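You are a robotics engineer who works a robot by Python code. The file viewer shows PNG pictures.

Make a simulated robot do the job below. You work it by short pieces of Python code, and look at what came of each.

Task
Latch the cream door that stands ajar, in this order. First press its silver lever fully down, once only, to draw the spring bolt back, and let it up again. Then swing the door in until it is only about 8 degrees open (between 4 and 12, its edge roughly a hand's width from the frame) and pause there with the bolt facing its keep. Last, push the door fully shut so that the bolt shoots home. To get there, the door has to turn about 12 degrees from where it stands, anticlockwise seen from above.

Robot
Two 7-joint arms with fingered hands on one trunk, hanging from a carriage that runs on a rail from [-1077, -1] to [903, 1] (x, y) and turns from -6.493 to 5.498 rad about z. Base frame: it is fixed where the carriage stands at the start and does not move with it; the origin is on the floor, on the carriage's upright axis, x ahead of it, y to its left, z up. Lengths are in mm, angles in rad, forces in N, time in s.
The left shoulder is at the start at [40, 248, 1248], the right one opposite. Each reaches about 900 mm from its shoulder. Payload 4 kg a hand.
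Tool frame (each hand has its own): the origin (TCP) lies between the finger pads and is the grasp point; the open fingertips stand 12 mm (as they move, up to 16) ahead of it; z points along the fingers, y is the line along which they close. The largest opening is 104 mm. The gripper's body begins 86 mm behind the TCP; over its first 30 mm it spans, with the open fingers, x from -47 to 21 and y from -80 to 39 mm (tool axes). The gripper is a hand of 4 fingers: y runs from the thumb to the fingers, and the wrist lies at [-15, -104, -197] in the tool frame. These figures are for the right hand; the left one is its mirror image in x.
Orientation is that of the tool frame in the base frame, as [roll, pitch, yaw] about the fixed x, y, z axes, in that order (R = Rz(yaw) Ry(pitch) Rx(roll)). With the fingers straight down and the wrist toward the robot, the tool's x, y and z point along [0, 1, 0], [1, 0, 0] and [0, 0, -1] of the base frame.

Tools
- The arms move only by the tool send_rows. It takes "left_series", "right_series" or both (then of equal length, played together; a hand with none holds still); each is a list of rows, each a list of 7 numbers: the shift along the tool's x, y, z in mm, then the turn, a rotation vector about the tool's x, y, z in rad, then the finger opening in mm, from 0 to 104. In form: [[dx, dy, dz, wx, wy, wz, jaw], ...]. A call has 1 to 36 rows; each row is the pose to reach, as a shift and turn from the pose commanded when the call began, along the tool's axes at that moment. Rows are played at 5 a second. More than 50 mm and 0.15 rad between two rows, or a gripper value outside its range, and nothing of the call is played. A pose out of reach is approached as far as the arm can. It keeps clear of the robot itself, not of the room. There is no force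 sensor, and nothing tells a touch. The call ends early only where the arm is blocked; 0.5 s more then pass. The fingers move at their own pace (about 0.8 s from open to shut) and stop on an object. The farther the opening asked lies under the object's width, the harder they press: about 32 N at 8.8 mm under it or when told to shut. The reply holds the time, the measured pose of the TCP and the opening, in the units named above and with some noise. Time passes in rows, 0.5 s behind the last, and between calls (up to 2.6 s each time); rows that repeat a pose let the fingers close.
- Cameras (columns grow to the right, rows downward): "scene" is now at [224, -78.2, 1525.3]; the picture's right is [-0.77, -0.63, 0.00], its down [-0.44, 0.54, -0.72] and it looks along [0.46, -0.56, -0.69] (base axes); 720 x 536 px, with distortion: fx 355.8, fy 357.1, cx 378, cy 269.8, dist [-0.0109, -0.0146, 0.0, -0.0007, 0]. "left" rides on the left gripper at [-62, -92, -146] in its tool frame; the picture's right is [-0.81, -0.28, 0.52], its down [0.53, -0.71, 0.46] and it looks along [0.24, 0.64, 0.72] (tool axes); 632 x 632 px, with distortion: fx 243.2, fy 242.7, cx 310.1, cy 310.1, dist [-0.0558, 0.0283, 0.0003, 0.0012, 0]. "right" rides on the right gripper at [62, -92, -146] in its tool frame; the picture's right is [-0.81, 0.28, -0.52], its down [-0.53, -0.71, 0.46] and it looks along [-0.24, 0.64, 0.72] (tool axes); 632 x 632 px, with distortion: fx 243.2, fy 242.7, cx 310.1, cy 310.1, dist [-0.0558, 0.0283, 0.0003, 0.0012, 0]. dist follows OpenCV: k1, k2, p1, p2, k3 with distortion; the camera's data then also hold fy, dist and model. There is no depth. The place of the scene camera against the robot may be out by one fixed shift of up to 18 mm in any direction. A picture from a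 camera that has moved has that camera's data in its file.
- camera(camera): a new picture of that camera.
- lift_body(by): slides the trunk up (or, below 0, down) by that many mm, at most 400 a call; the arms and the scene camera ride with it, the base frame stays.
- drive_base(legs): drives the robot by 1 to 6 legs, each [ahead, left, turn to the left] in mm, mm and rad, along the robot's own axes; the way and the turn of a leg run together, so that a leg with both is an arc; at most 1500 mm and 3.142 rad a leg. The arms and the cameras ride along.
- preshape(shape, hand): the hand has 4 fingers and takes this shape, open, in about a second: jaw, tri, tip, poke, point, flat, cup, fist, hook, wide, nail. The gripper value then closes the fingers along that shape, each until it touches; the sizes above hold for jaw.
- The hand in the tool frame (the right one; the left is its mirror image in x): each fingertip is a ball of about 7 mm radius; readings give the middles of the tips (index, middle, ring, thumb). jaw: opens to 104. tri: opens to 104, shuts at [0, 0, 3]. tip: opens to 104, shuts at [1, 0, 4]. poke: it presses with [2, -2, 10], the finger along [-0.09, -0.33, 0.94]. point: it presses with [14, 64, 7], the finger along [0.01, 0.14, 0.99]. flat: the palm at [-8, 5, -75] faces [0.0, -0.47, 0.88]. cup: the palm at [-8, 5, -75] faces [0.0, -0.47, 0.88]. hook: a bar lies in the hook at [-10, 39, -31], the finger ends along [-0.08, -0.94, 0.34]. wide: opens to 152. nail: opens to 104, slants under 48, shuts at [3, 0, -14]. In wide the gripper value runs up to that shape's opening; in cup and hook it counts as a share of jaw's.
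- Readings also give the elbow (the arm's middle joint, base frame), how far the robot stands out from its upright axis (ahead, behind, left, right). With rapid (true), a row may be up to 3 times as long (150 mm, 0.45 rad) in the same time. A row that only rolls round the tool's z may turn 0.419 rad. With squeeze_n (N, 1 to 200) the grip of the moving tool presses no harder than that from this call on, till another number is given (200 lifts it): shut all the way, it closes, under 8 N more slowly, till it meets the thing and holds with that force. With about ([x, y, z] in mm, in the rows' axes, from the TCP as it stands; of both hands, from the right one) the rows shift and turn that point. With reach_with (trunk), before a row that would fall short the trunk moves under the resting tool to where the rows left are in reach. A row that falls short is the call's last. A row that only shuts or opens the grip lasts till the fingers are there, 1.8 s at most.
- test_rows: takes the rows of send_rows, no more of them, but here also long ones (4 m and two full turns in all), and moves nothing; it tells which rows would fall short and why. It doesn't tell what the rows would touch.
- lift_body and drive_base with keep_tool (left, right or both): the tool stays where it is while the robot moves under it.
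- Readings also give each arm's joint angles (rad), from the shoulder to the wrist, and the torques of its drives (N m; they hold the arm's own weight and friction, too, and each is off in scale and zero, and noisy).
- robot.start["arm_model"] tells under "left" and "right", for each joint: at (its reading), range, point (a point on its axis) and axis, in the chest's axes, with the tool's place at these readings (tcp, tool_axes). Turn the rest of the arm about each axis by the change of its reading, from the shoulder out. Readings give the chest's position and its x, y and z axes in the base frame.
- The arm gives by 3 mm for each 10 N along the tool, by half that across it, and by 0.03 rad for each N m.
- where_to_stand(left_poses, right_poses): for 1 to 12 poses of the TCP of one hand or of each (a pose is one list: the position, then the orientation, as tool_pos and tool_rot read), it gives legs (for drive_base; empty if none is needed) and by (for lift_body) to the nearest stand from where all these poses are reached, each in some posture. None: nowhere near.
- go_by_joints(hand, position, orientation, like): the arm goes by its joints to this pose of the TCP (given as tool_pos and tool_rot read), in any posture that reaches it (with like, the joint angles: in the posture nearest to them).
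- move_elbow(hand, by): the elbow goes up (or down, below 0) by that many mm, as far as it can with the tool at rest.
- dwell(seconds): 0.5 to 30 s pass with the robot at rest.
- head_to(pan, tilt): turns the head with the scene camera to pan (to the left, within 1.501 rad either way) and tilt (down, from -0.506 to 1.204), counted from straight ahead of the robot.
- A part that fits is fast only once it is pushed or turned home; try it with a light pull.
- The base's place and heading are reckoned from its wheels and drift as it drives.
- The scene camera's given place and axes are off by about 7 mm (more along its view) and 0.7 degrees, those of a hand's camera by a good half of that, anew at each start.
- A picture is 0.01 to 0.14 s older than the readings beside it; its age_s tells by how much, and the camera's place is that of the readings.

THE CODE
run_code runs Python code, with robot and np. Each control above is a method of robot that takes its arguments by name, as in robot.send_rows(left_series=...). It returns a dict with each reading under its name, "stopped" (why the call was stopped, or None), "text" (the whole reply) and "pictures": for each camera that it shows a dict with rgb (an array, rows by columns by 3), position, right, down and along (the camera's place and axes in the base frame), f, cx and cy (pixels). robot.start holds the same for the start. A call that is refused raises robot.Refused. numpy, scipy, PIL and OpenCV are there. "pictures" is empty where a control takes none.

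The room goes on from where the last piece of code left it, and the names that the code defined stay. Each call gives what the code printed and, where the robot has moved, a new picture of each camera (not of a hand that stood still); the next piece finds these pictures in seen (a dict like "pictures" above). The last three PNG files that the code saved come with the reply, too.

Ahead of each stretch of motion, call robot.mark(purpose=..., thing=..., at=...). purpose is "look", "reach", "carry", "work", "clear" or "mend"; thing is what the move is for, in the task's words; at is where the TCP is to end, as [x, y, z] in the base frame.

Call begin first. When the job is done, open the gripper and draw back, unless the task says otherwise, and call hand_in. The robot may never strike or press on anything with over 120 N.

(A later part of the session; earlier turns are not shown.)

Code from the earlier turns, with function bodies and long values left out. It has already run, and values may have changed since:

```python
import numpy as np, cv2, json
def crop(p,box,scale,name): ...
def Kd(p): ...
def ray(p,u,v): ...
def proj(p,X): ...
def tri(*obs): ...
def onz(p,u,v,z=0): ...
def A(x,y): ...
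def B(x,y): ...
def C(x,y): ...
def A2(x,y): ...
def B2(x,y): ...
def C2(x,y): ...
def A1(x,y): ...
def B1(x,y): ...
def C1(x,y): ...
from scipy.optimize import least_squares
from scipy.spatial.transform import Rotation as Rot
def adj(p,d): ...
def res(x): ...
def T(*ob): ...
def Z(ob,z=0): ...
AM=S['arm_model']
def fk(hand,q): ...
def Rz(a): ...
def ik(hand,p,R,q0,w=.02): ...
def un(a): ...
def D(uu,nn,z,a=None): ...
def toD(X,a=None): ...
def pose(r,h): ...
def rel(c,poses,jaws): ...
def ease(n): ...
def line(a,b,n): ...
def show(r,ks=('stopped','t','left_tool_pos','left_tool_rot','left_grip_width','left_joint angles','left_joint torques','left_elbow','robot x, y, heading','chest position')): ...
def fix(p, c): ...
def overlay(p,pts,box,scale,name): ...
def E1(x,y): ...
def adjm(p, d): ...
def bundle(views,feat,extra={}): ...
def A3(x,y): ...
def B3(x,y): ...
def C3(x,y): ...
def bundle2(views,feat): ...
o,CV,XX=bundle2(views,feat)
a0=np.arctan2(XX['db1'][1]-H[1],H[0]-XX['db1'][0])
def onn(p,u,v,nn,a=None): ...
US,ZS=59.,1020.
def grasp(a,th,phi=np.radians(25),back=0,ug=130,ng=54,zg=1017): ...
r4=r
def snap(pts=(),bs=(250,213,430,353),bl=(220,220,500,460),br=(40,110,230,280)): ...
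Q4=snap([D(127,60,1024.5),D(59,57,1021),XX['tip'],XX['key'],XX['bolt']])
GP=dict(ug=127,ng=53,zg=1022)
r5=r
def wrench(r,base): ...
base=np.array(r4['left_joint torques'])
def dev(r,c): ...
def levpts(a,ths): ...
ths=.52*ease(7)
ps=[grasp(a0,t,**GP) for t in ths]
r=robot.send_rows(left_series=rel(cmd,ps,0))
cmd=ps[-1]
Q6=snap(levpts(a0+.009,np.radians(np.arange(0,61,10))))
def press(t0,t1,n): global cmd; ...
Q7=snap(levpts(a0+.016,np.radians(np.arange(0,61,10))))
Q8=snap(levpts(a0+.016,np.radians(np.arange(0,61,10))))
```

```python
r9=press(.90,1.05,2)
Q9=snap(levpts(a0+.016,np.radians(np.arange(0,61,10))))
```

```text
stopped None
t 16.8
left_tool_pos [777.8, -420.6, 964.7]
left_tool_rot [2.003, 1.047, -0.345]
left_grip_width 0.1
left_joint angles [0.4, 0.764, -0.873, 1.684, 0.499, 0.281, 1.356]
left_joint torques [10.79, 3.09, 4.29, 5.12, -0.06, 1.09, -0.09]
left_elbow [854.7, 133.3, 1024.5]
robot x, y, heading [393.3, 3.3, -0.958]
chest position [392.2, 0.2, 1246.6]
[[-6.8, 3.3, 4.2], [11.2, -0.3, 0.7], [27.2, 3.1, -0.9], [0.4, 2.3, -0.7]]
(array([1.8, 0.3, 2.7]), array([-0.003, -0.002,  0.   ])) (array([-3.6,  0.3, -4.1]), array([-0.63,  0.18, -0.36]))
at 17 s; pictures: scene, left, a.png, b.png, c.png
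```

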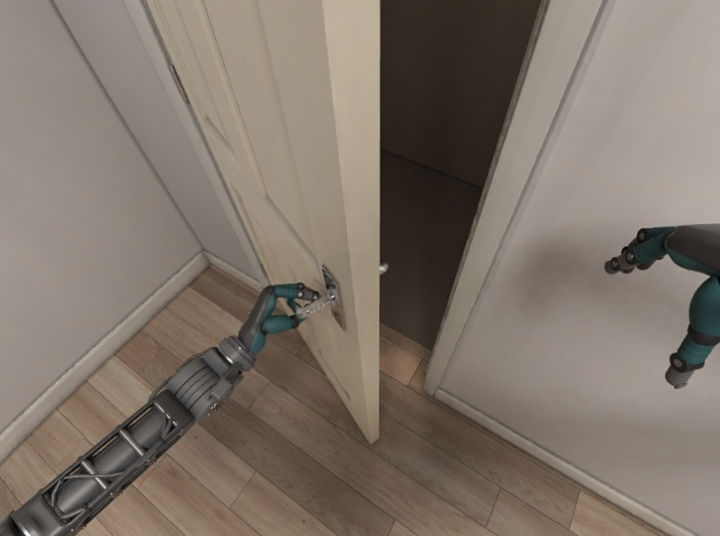

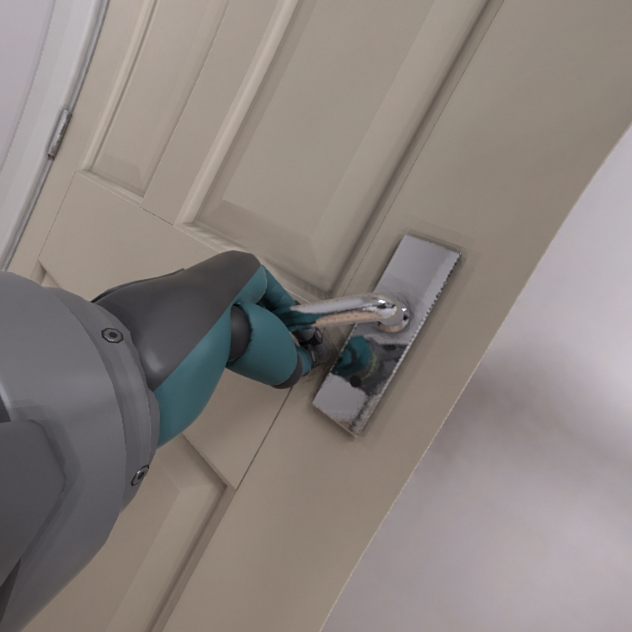

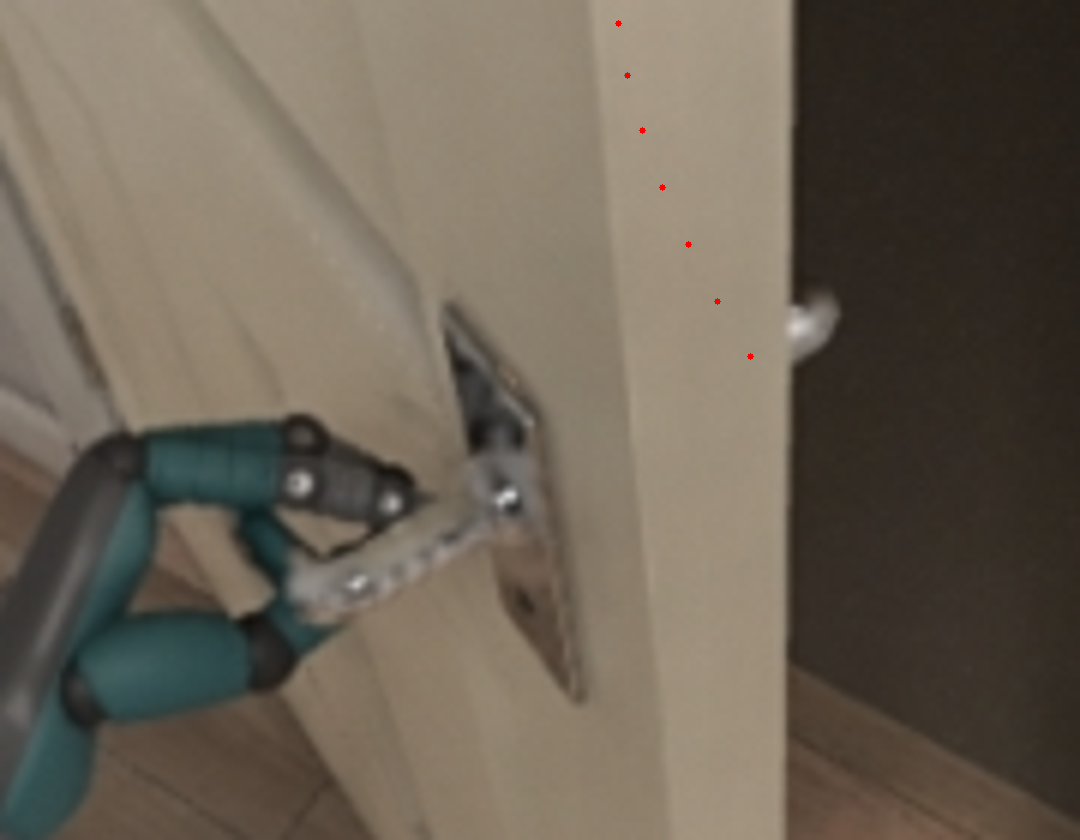

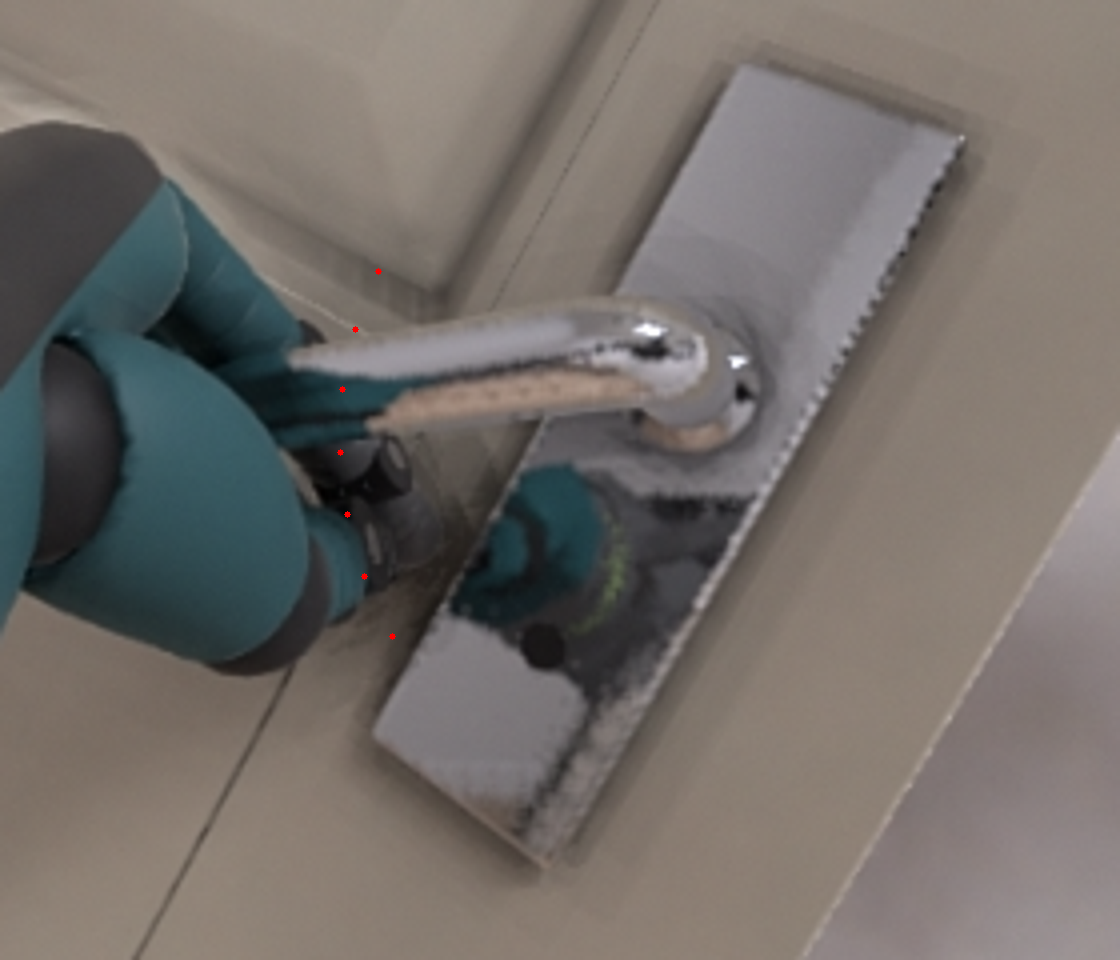

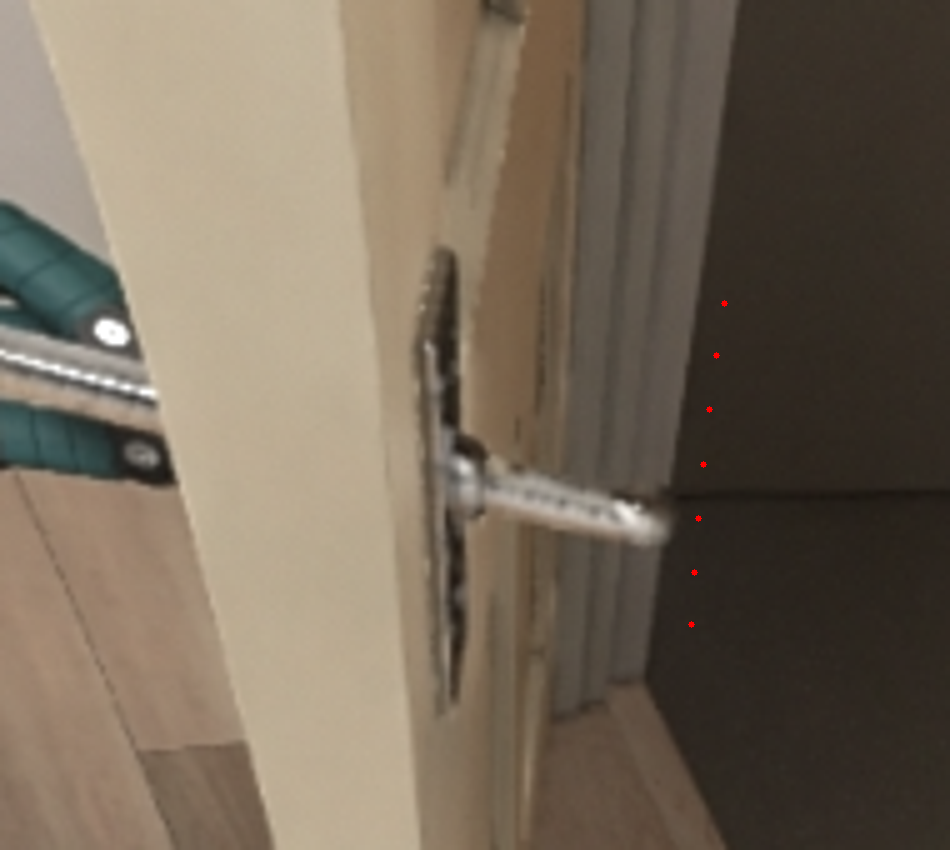

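```python
PL={k:toD(XX[k]) for k in('ptf','ptn','pbn','pbf','key')}
def Bq(x,y):return 220+x/4-.5,220+y/4-.5
obs={'Q4':(Q4,dict(ptf=(485,238),ptn=(633,138),pbn=(1053,743),pbf=(863,828),key=(850,628)),[(500,467),(400,520)]),
'Q6':(Q6,dict(ptf=(579,140),ptn=(775,114),pbn=(813,868),pbf=(597,841),key=(697,678)),[(500,426),(400,454)]),
'Q7':(Q7,dict(ptf=(650,123),ptn=(853,142),pbn=(707,873),pbf=(501,802),key=(633,674)),[(500,428),(400,456)]),
'Q8':(Q8,dict(ptf=(690,113),ptn=(890,160),pbn=(630,857),pbf=(448,762),key=(594,656)),[(500,426),(400,455)]),
'Q9':(Q9,dict(ptf=(741,63),ptn=(964,137),pbn=(543,868),pbf=(373,735),key=(543,647)),[(500,364),(400,378)])}
def fitdoor(p,pl):
    def f(x):return np.concatenate([proj(p,D(PL[k][0]+x[1],PL[k][1],PL[k][2]+x[2],x[0]))[0]-Bq(*v) for k,v in pl.items()])
    o=least_squares(f,[a0,0,0],x_scale=[.001,1,1]);return o.x,np.abs(o.fun).max()
for nm,(Q,pl,lv) in obs.items():
    x,e=fitdoor(Q['l'],pl);out=[]
    for xy in lv:
        d=toD(onn(Q['l'],*Bq(*xy),61,x[0]),x[0]);du,dz=d[0]-US-x[1],d[2]-ZS-x[2]
        out.append((round(np.hypot(du,dz),1),round(np.degrees(np.arctan2(-dz,du)),1)))
    print(nm,round(np.degrees(x[0]),2),x[1:].round(1),round(e,1),out)
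for nm,Q in(('a',Q8),('b',Q9)):
    crop(Q['r'],(130,170,210,240),12,nm+'.png')
```

```text
Q4 19.62 [-0.2  2.4] 1.0 [(np.float64(36.1), np.float64(-5.7)), (np.float64(57.0), np.float64(-4.8))]
Q6 20.54 [1.  1.9] 1.2 [(np.float64(27.4), np.float64(14.0)), (np.float64(45.1), np.float64(14.0))]
Q7 20.49 [-0.1  1.7] 3.2 [(np.float64(28.4), np.float64(25.8)), (np.float64(46.0), np.float64(26.5))]
Q8 20.6 [-0.3  0.9] 1.7 [(np.float64(27.7), np.float64(35.2)), (np.float64(45.3), np.float64(35.6))]
Q9 22.38 [2.3 0.2] 0.6 [(np.float64(21.0), np.float64(34.8)), (np.float64(35.9), np.float64(35.0))]
at 17 s; pictures: a.png, b.png
```

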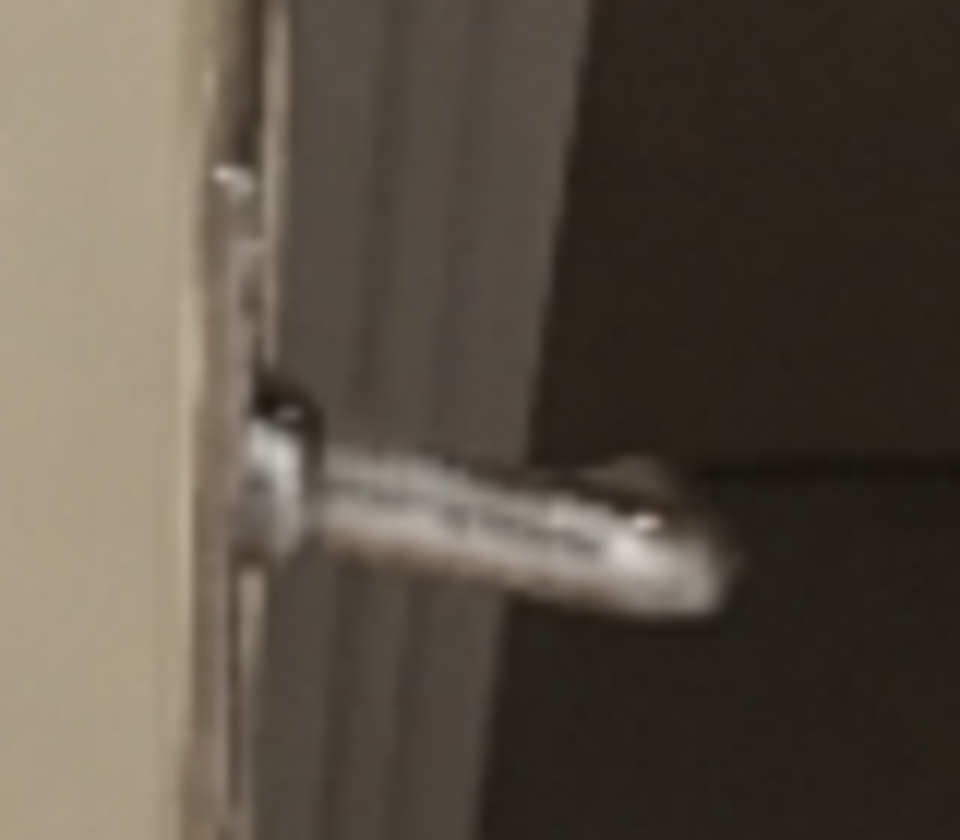

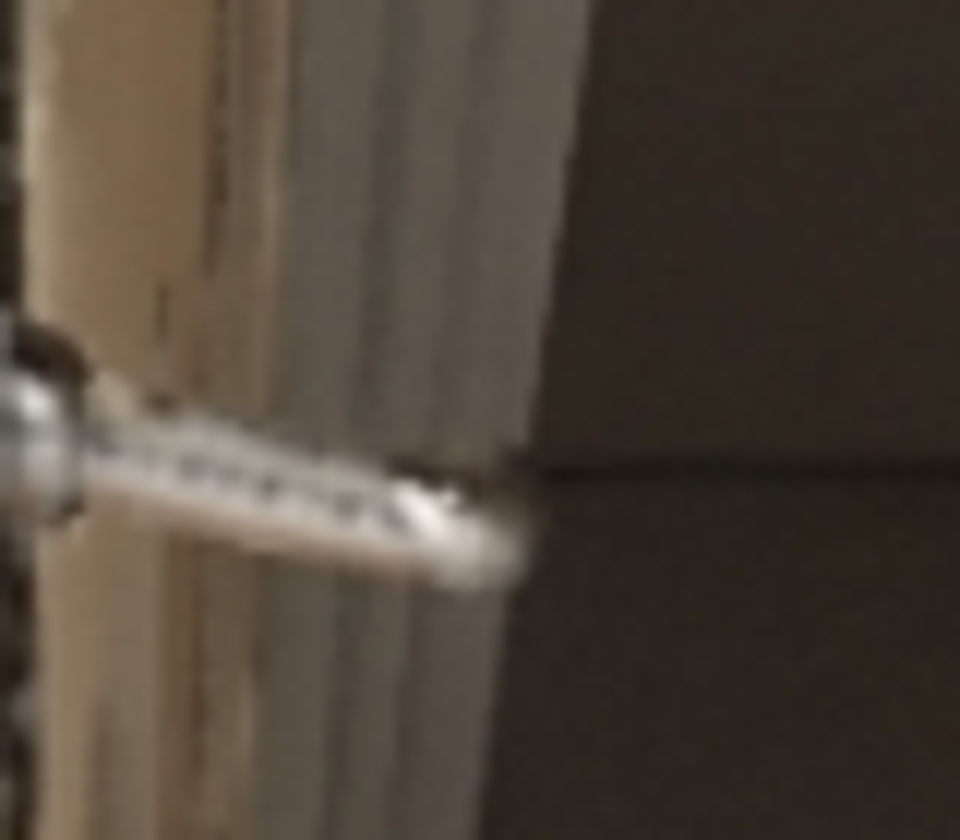

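```python
r10=press(1.05,1.14,1)
Q10=snap(levpts(np.radians(22.4),np.radians(np.arange(0,61,10))))
```

```text
stopped None
t 17.6
left_tool_pos [775.5, -420.9, 965.4]
left_tool_rot [2.006, 1.116, -0.352]
left_grip_width 0.1
left_joint angles [0.401, 0.77, -0.883, 1.695, 0.529, 0.265, 1.396]
left_joint torques [5.69, 3.6, 0.21, 4.27, -0.25, -0.21, 0.17]
left_elbow [857.2, 135.5, 1027.0]
robot x, y, heading [393.4, 3.3, -0.958]
chest position [393.3, -0.5, 1245.9]
[[-6.4, 4.7, 4.9], [8.5, 0.1, 2.3], [26.9, 4.1, -0.5], [-0.6, 2.2, -0.3]]
(array([ 4.6, -1.8,  6.4]), array([-0.009, -0.022, -0.009])) (array([-6.7,  5.2, -9.1]), array([ 0.  ,  0.49, -0.42]))
at 18 s; pictures: scene, left, a.png, b.png, c.png
```

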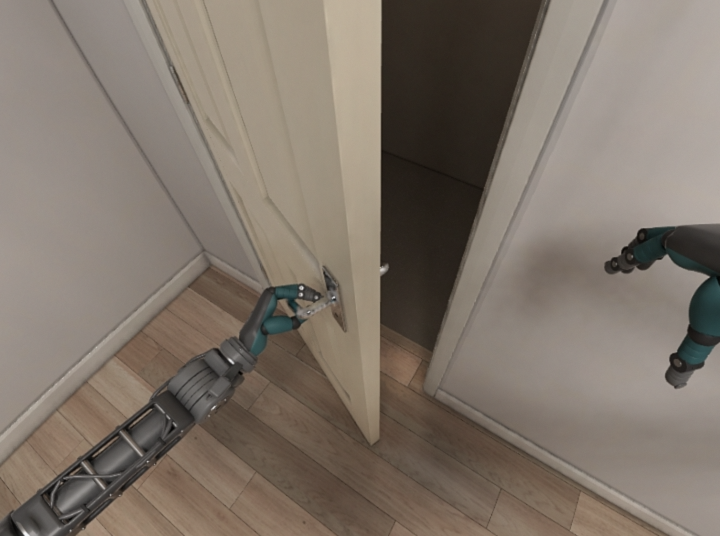

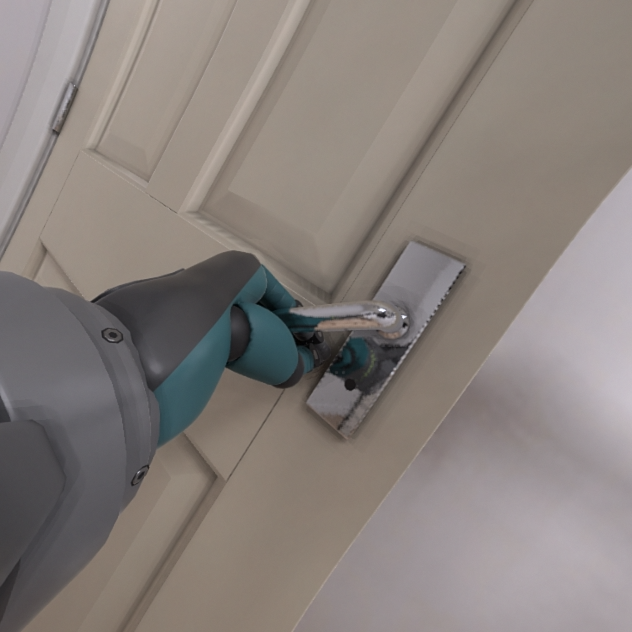

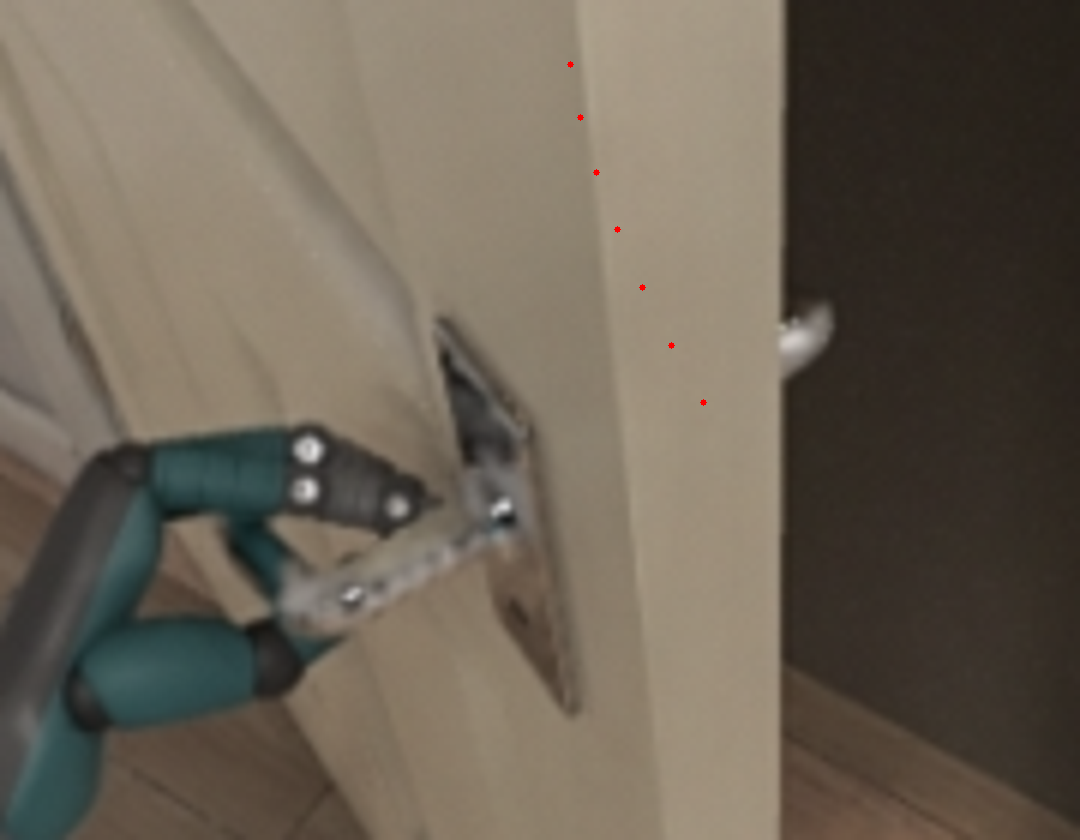

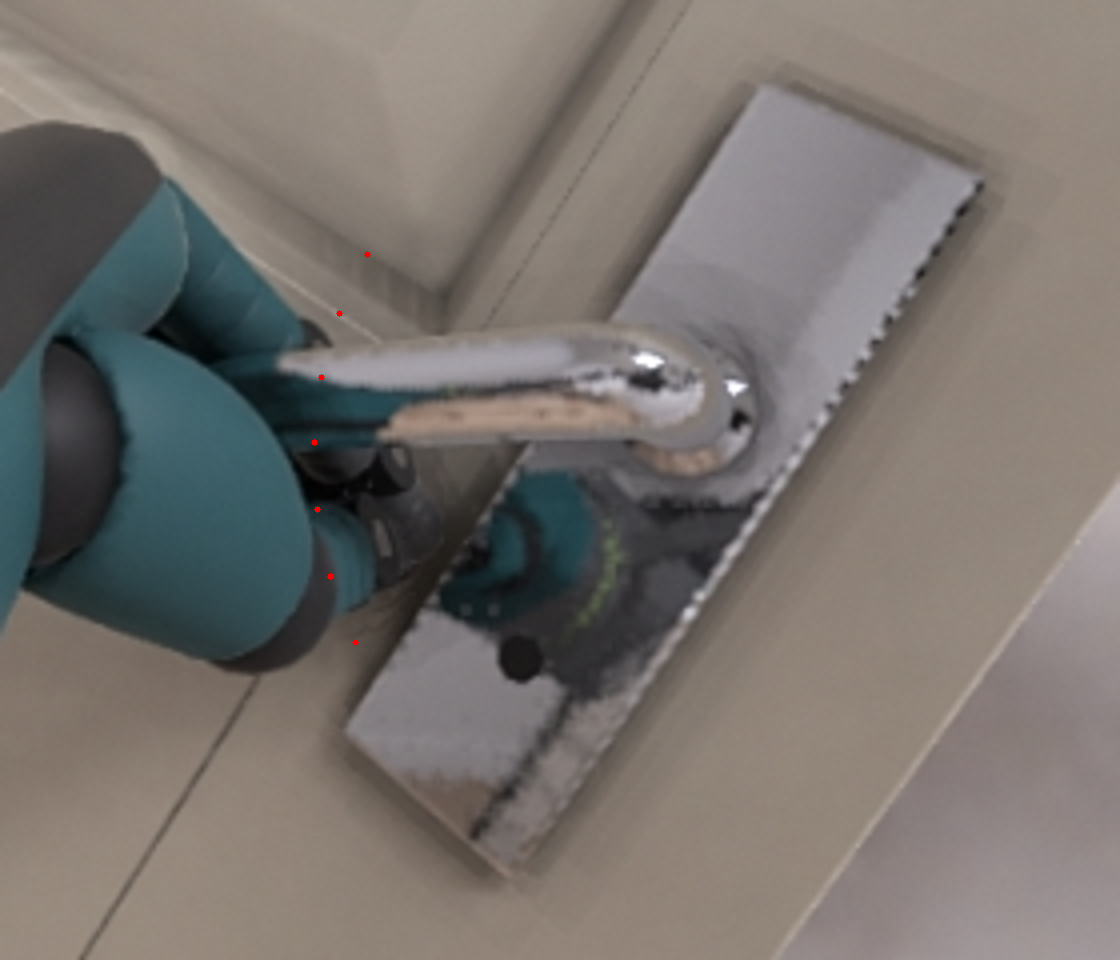

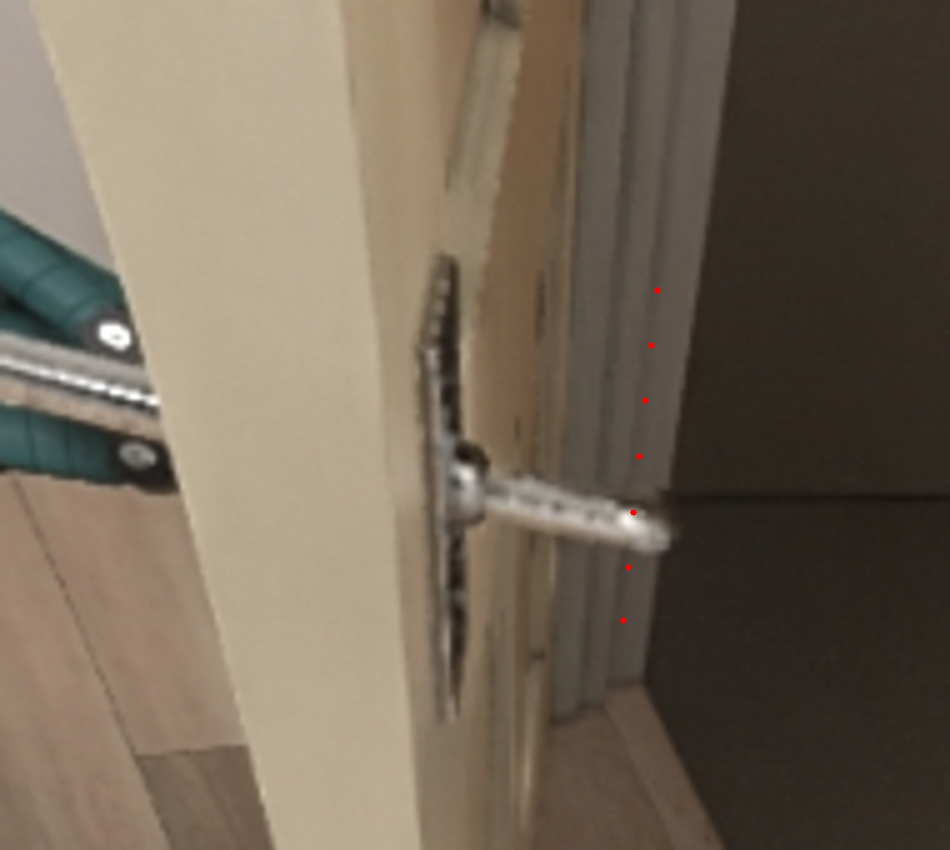

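```python
print('panel corner',[toD(onn(Q4['l'],*Bq(*xy),nn)).tolist() for xy,nn in[((580,578),0),((540,560),-5),((515,530),-8),((380,675),0)]])
a1=np.radians(22.4)
ps=[grasp(a0+(a1-a0)*s,1.14+(.15-1.14)*s,ug=127,ng=53-31*s,zg=1022) for s in ease(10)]
robot.mark(purpose="work",thing="let the silver lever up again",at=[float(v) for v in ps[-1][0]])
r=robot.send_rows(left_series=rel(cmd,ps,0));show(r);print(r['left_fingertips']);cmd=ps[-1];r11=r
print(dev(r,cmd),wrench(r,base))
Q11=snap(levpts(a1,np.radians(np.arange(0,41,10))))
```

```text
panel corner [[103.5, -0.0, 1002.2], [110.6, -5.0, 1010.3], [112.8, -8.0, 1019.5], [158.7, -0.0, 1005.1]]
stopped None
t 19.9
left_tool_pos [807.1, -431.1, 1008.1]
left_tool_rot [2.006, 0.154, -0.394]
left_grip_width 0.1
left_joint angles [0.571, 0.82, -0.906, 1.625, 0.126, 0.48, 0.991]
left_joint torques [17.52, 4.1, 8.71, 5.15, 0.79, 1.9, 0.05]
left_elbow [880.7, 119.6, 1057.6]
robot x, y, heading [393.3, 3.3, -0.958]
chest position [391.5, 1.1, 1247.7]
[[-6.4, 4.7, 4.9], [8.5, 0.1, 2.3], [26.1, 0.3, -1.8], [-0.6, 2.2, -0.3]]
(array([-1.4, -0.6, -3.7]), array([ 0.   ,  0.004, -0.003])) (array([ 3.6, -4.5,  3.5]), array([-0.25,  0.03, -1.48]))
at 20 s; pictures: scene, left, a.png, b.png, c.png
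```

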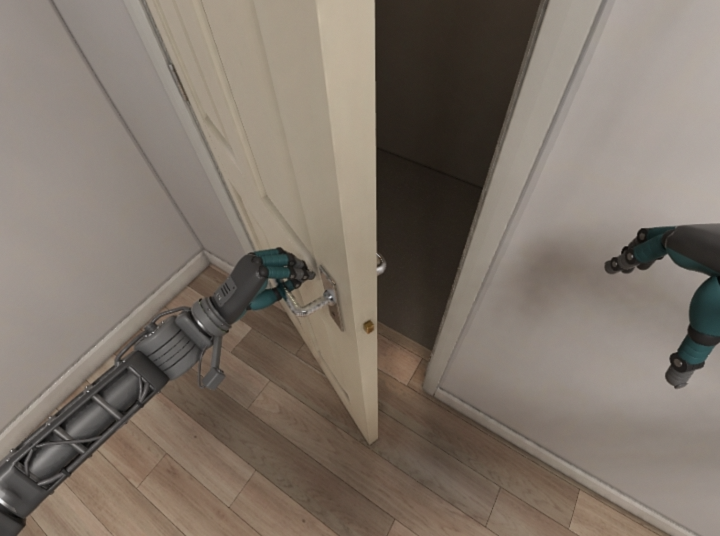

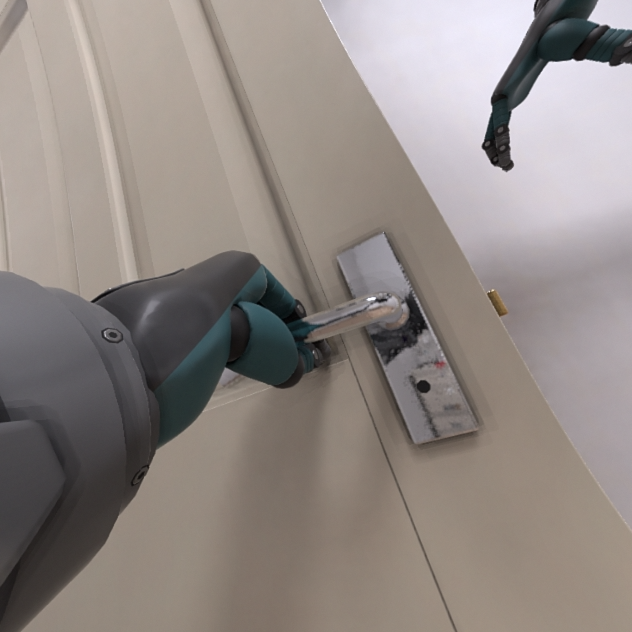

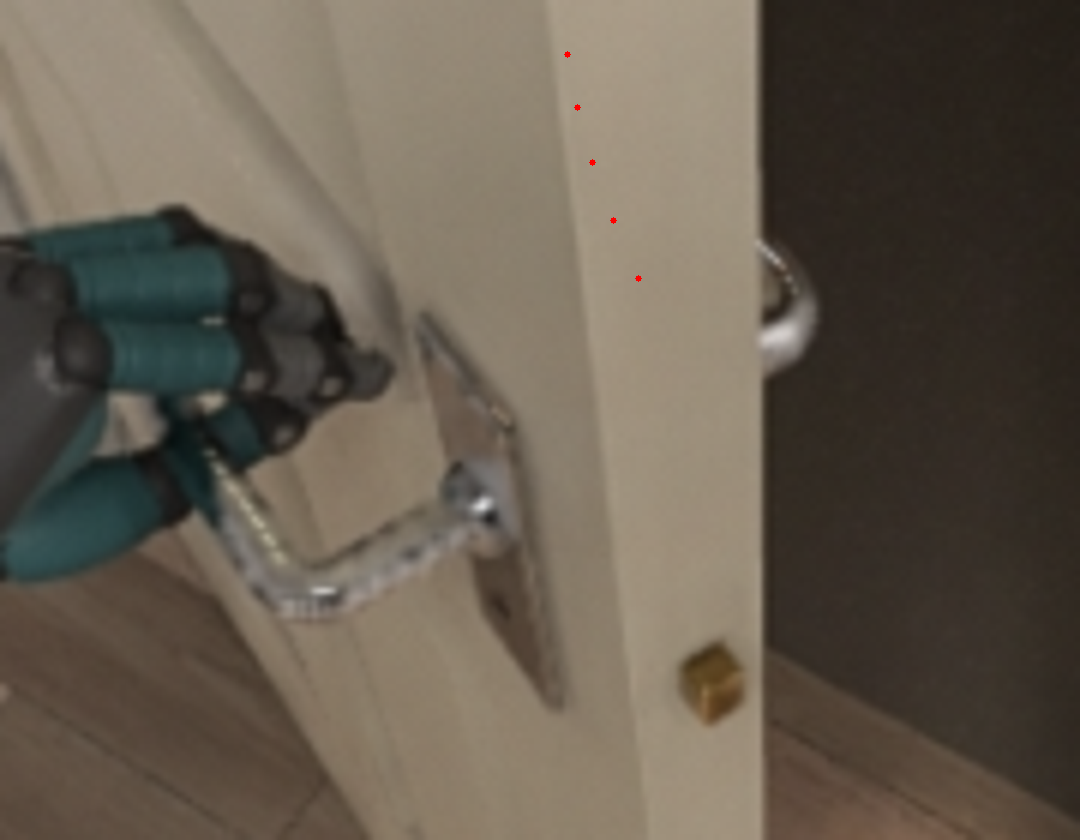

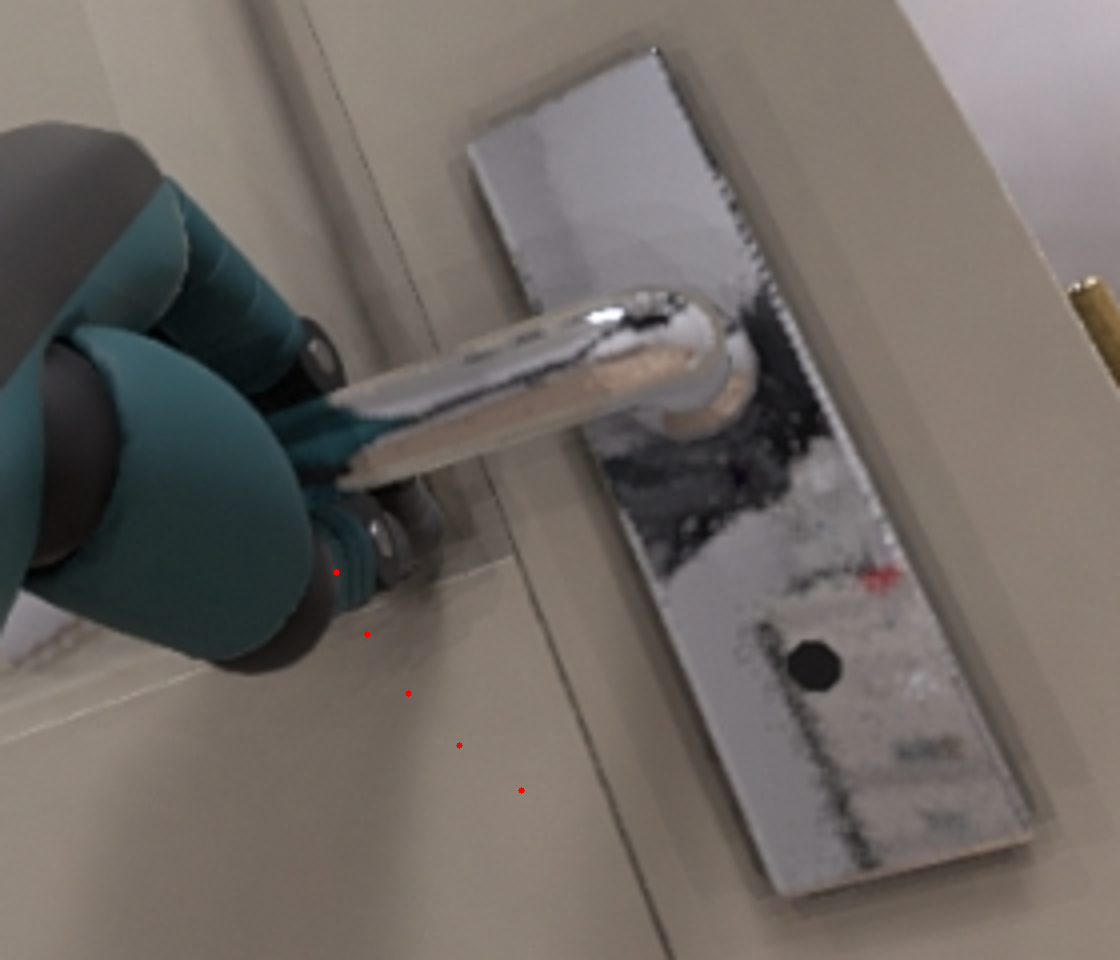

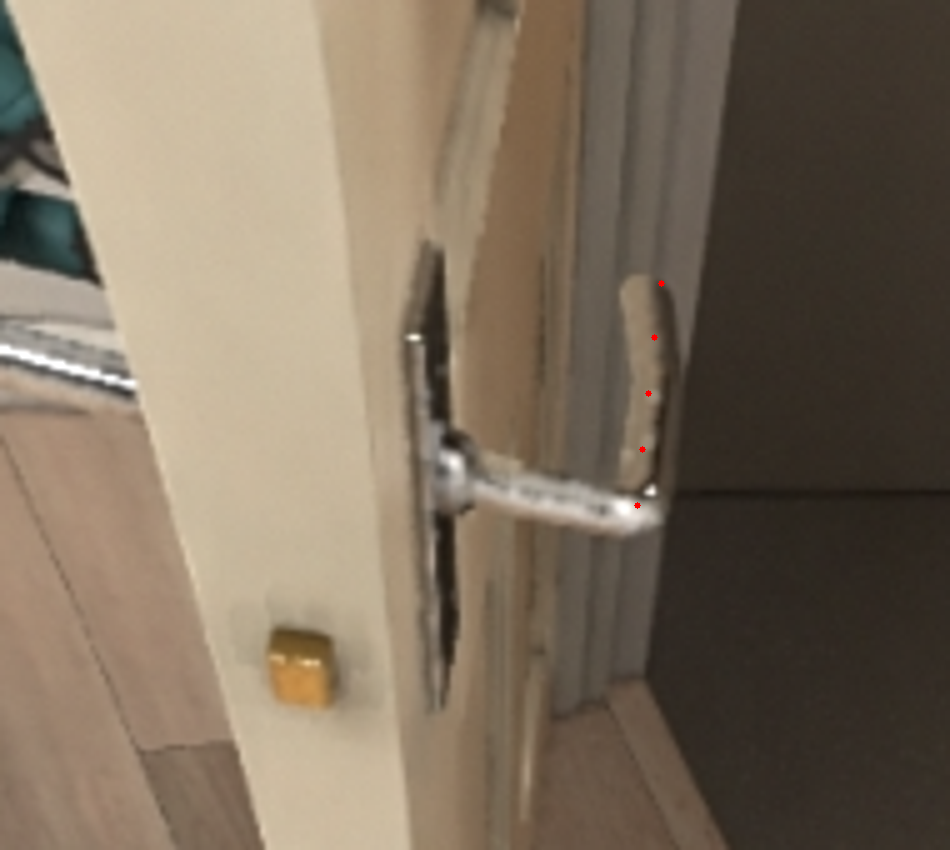

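```python
Sx=Q11['s']
crop(Sx,(400,330,720,536),3,'a.png');crop(Sx,(170,220,330,340),6,'b.png');crop(Q11['r'],(170,340,370,632),3,'c.png')
x,e=fitdoor(Q11['l'],dict(ptf=(468,148),ptn=(655,48),pbn=(1031,838),pbf=(783,896),key=(815,665)));print(np.degrees(x[0]),x[1:],e)
```

```text
22.77580854361531 [1.1413127  0.96257138] 0.7403979434678263
at 20 s; pictures: a.png, b.png, c.png
```

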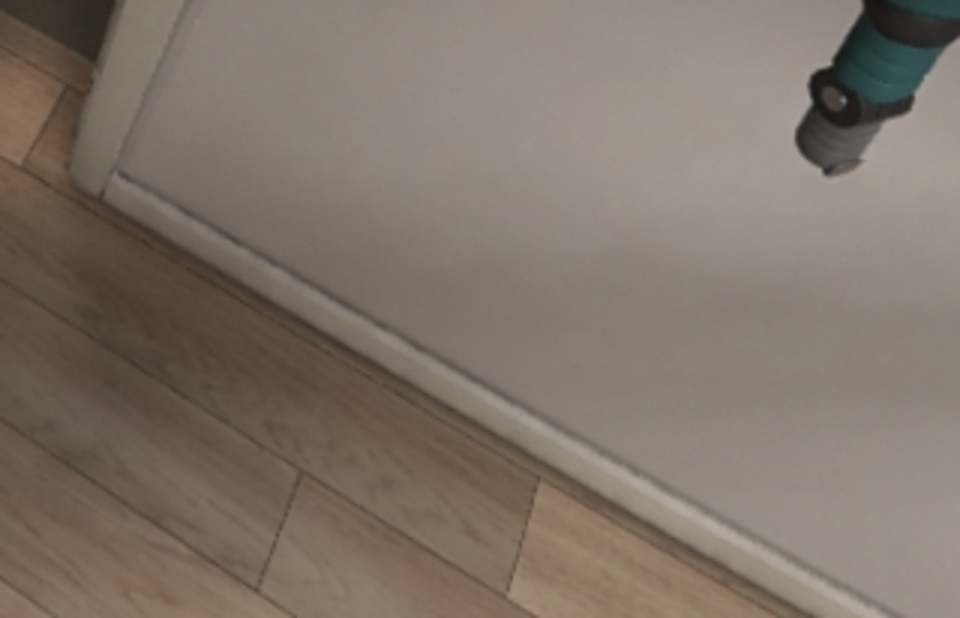

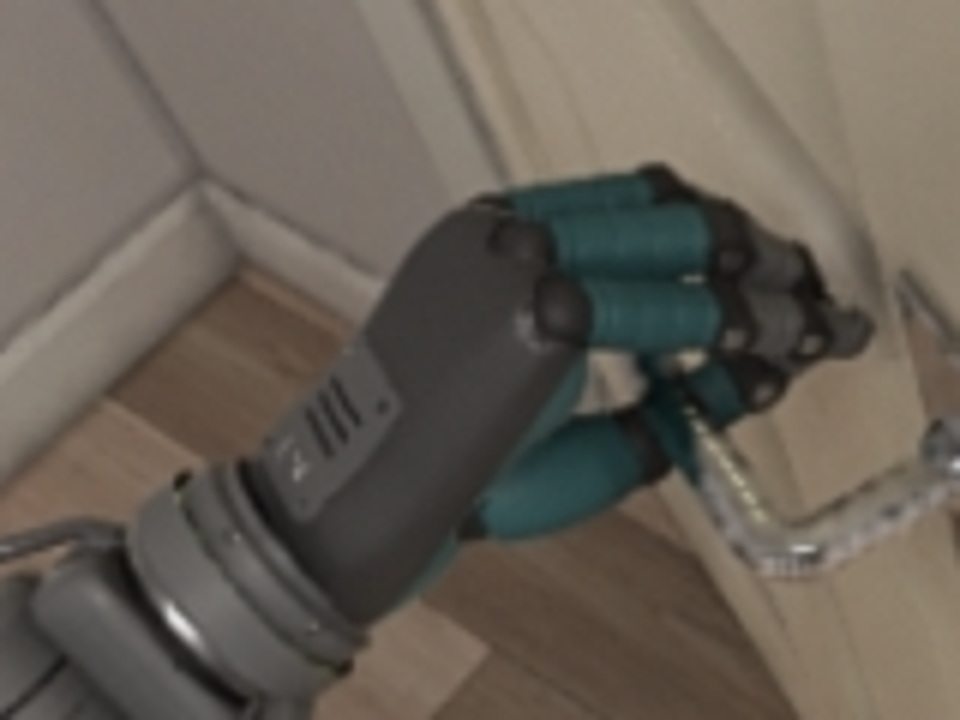

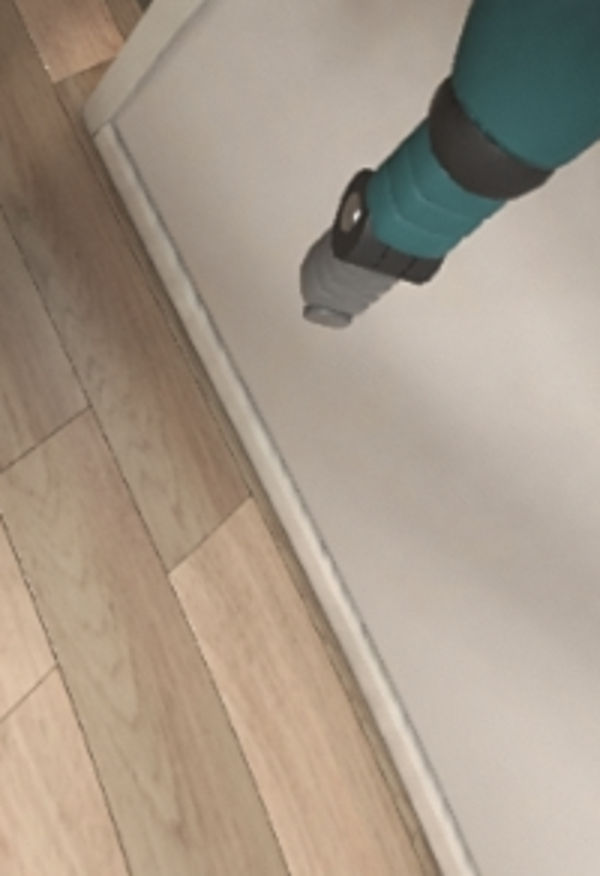

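```python
print([onz(Sx,400+x/3-.5,330+y/3-.5).tolist() for x,y in[(24,163),(539,480),(100,200),(812,615),(72,180)]],onz(Sx,170+243/6-.5,220+260/6-.5))
print([onz(Q11['r'],170+x/3-.5,340+y/3-.5).tolist() for x,y in[(52,83),(250,494),(93,137),(443,874)]])
a2=np.radians(8.2);n=17
t=np.arange(1,n+1)/n;ss=.12*t+.88*(.5-.5*np.cos(np.pi*t))
tot=(a1-a2)*665+12;ps=[]
for s in ss:
    d=s*tot;g=min(d,12);aa=a1-(d-g)/665
    ps.append(grasp(aa,.15+.025*min(1,d/12),ug=127,ng=22-g,zg=1022))
robot.mark(purpose="work",thing="swing the cream door in to about 8 degrees and pause",at=[float(v) for v in ps[-1][0]])
r=robot.send_rows(left_series=rel(cmd,ps,0));show(r);print(r['left_fingertips']);cmd=ps[-1];r12=r
print(dev(r,cmd),wrench(r,base))
if r['stopped'] is None:r=robot.dwell(seconds=2.0)
c=proj(Sx,D(59,8,1020,a2))[0].astype(int);c2=proj(Q11['r'],D(59,8,1020,a2))[0].astype(int)
Q12=snap([D(*PL['key'],a2),D(-7.7,-18.1,998.9,a2)]+levpts(a2,[0]),bs=(int(c[0]-90),int(c[1]-70),int(c[0]+90),int(c[1]+70)),br=(int(c2[0]-80),int(c2[1]-80),int(c2[0]+110),int(c2[1]+90)))
```

```text
[[672.6, -678.8, 0.0], [-46.3, -668.7, 0.0], [559.0, -689.3, 0.0], [-366.5, -692.3, 0.0], [604.4, -693.3, 0.0]] [1857.6 -685.7    0. ]
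[[670.0, -670.8, 0.0], [-47.7, -666.1, 0.0], [556.4, -691.8, 0.0], [-595.3, -686.5, 0.0]]
stopped None
t 23.8
left_tool_pos [754.6, -598.7, 1008.1]
left_tool_rot [1.997, 0.178, -0.146]
left_grip_width 0.1
left_joint angles [0.635, 0.243, -0.77, 1.271, 0.051, 0.197, 0.73]
left_joint torques [22.24, -1.42, 6.24, 9.68, 0.29, 3.0, 0.05]
left_elbow [784.2, -26.9, 1000.7]
robot x, y, heading [393.2, 3.3, -0.958]
chest position [391.4, 1.2, 1247.8]
[[-6.5, -1.0, 3.3], [12.1, 0.2, 2.3], [25.8, -3.4, -1.9], [1.4, 3.5, 0.3]]
(array([-3.2,  1.1, -2. ]), array([-0.009,  0.004, -0.001])) (array([ -1.9, -14.4,   8.6]), array([ 0.43, -0.51, -2.05]))
at 26 s; pictures: scene, left, a.png, b.png, c.png
```

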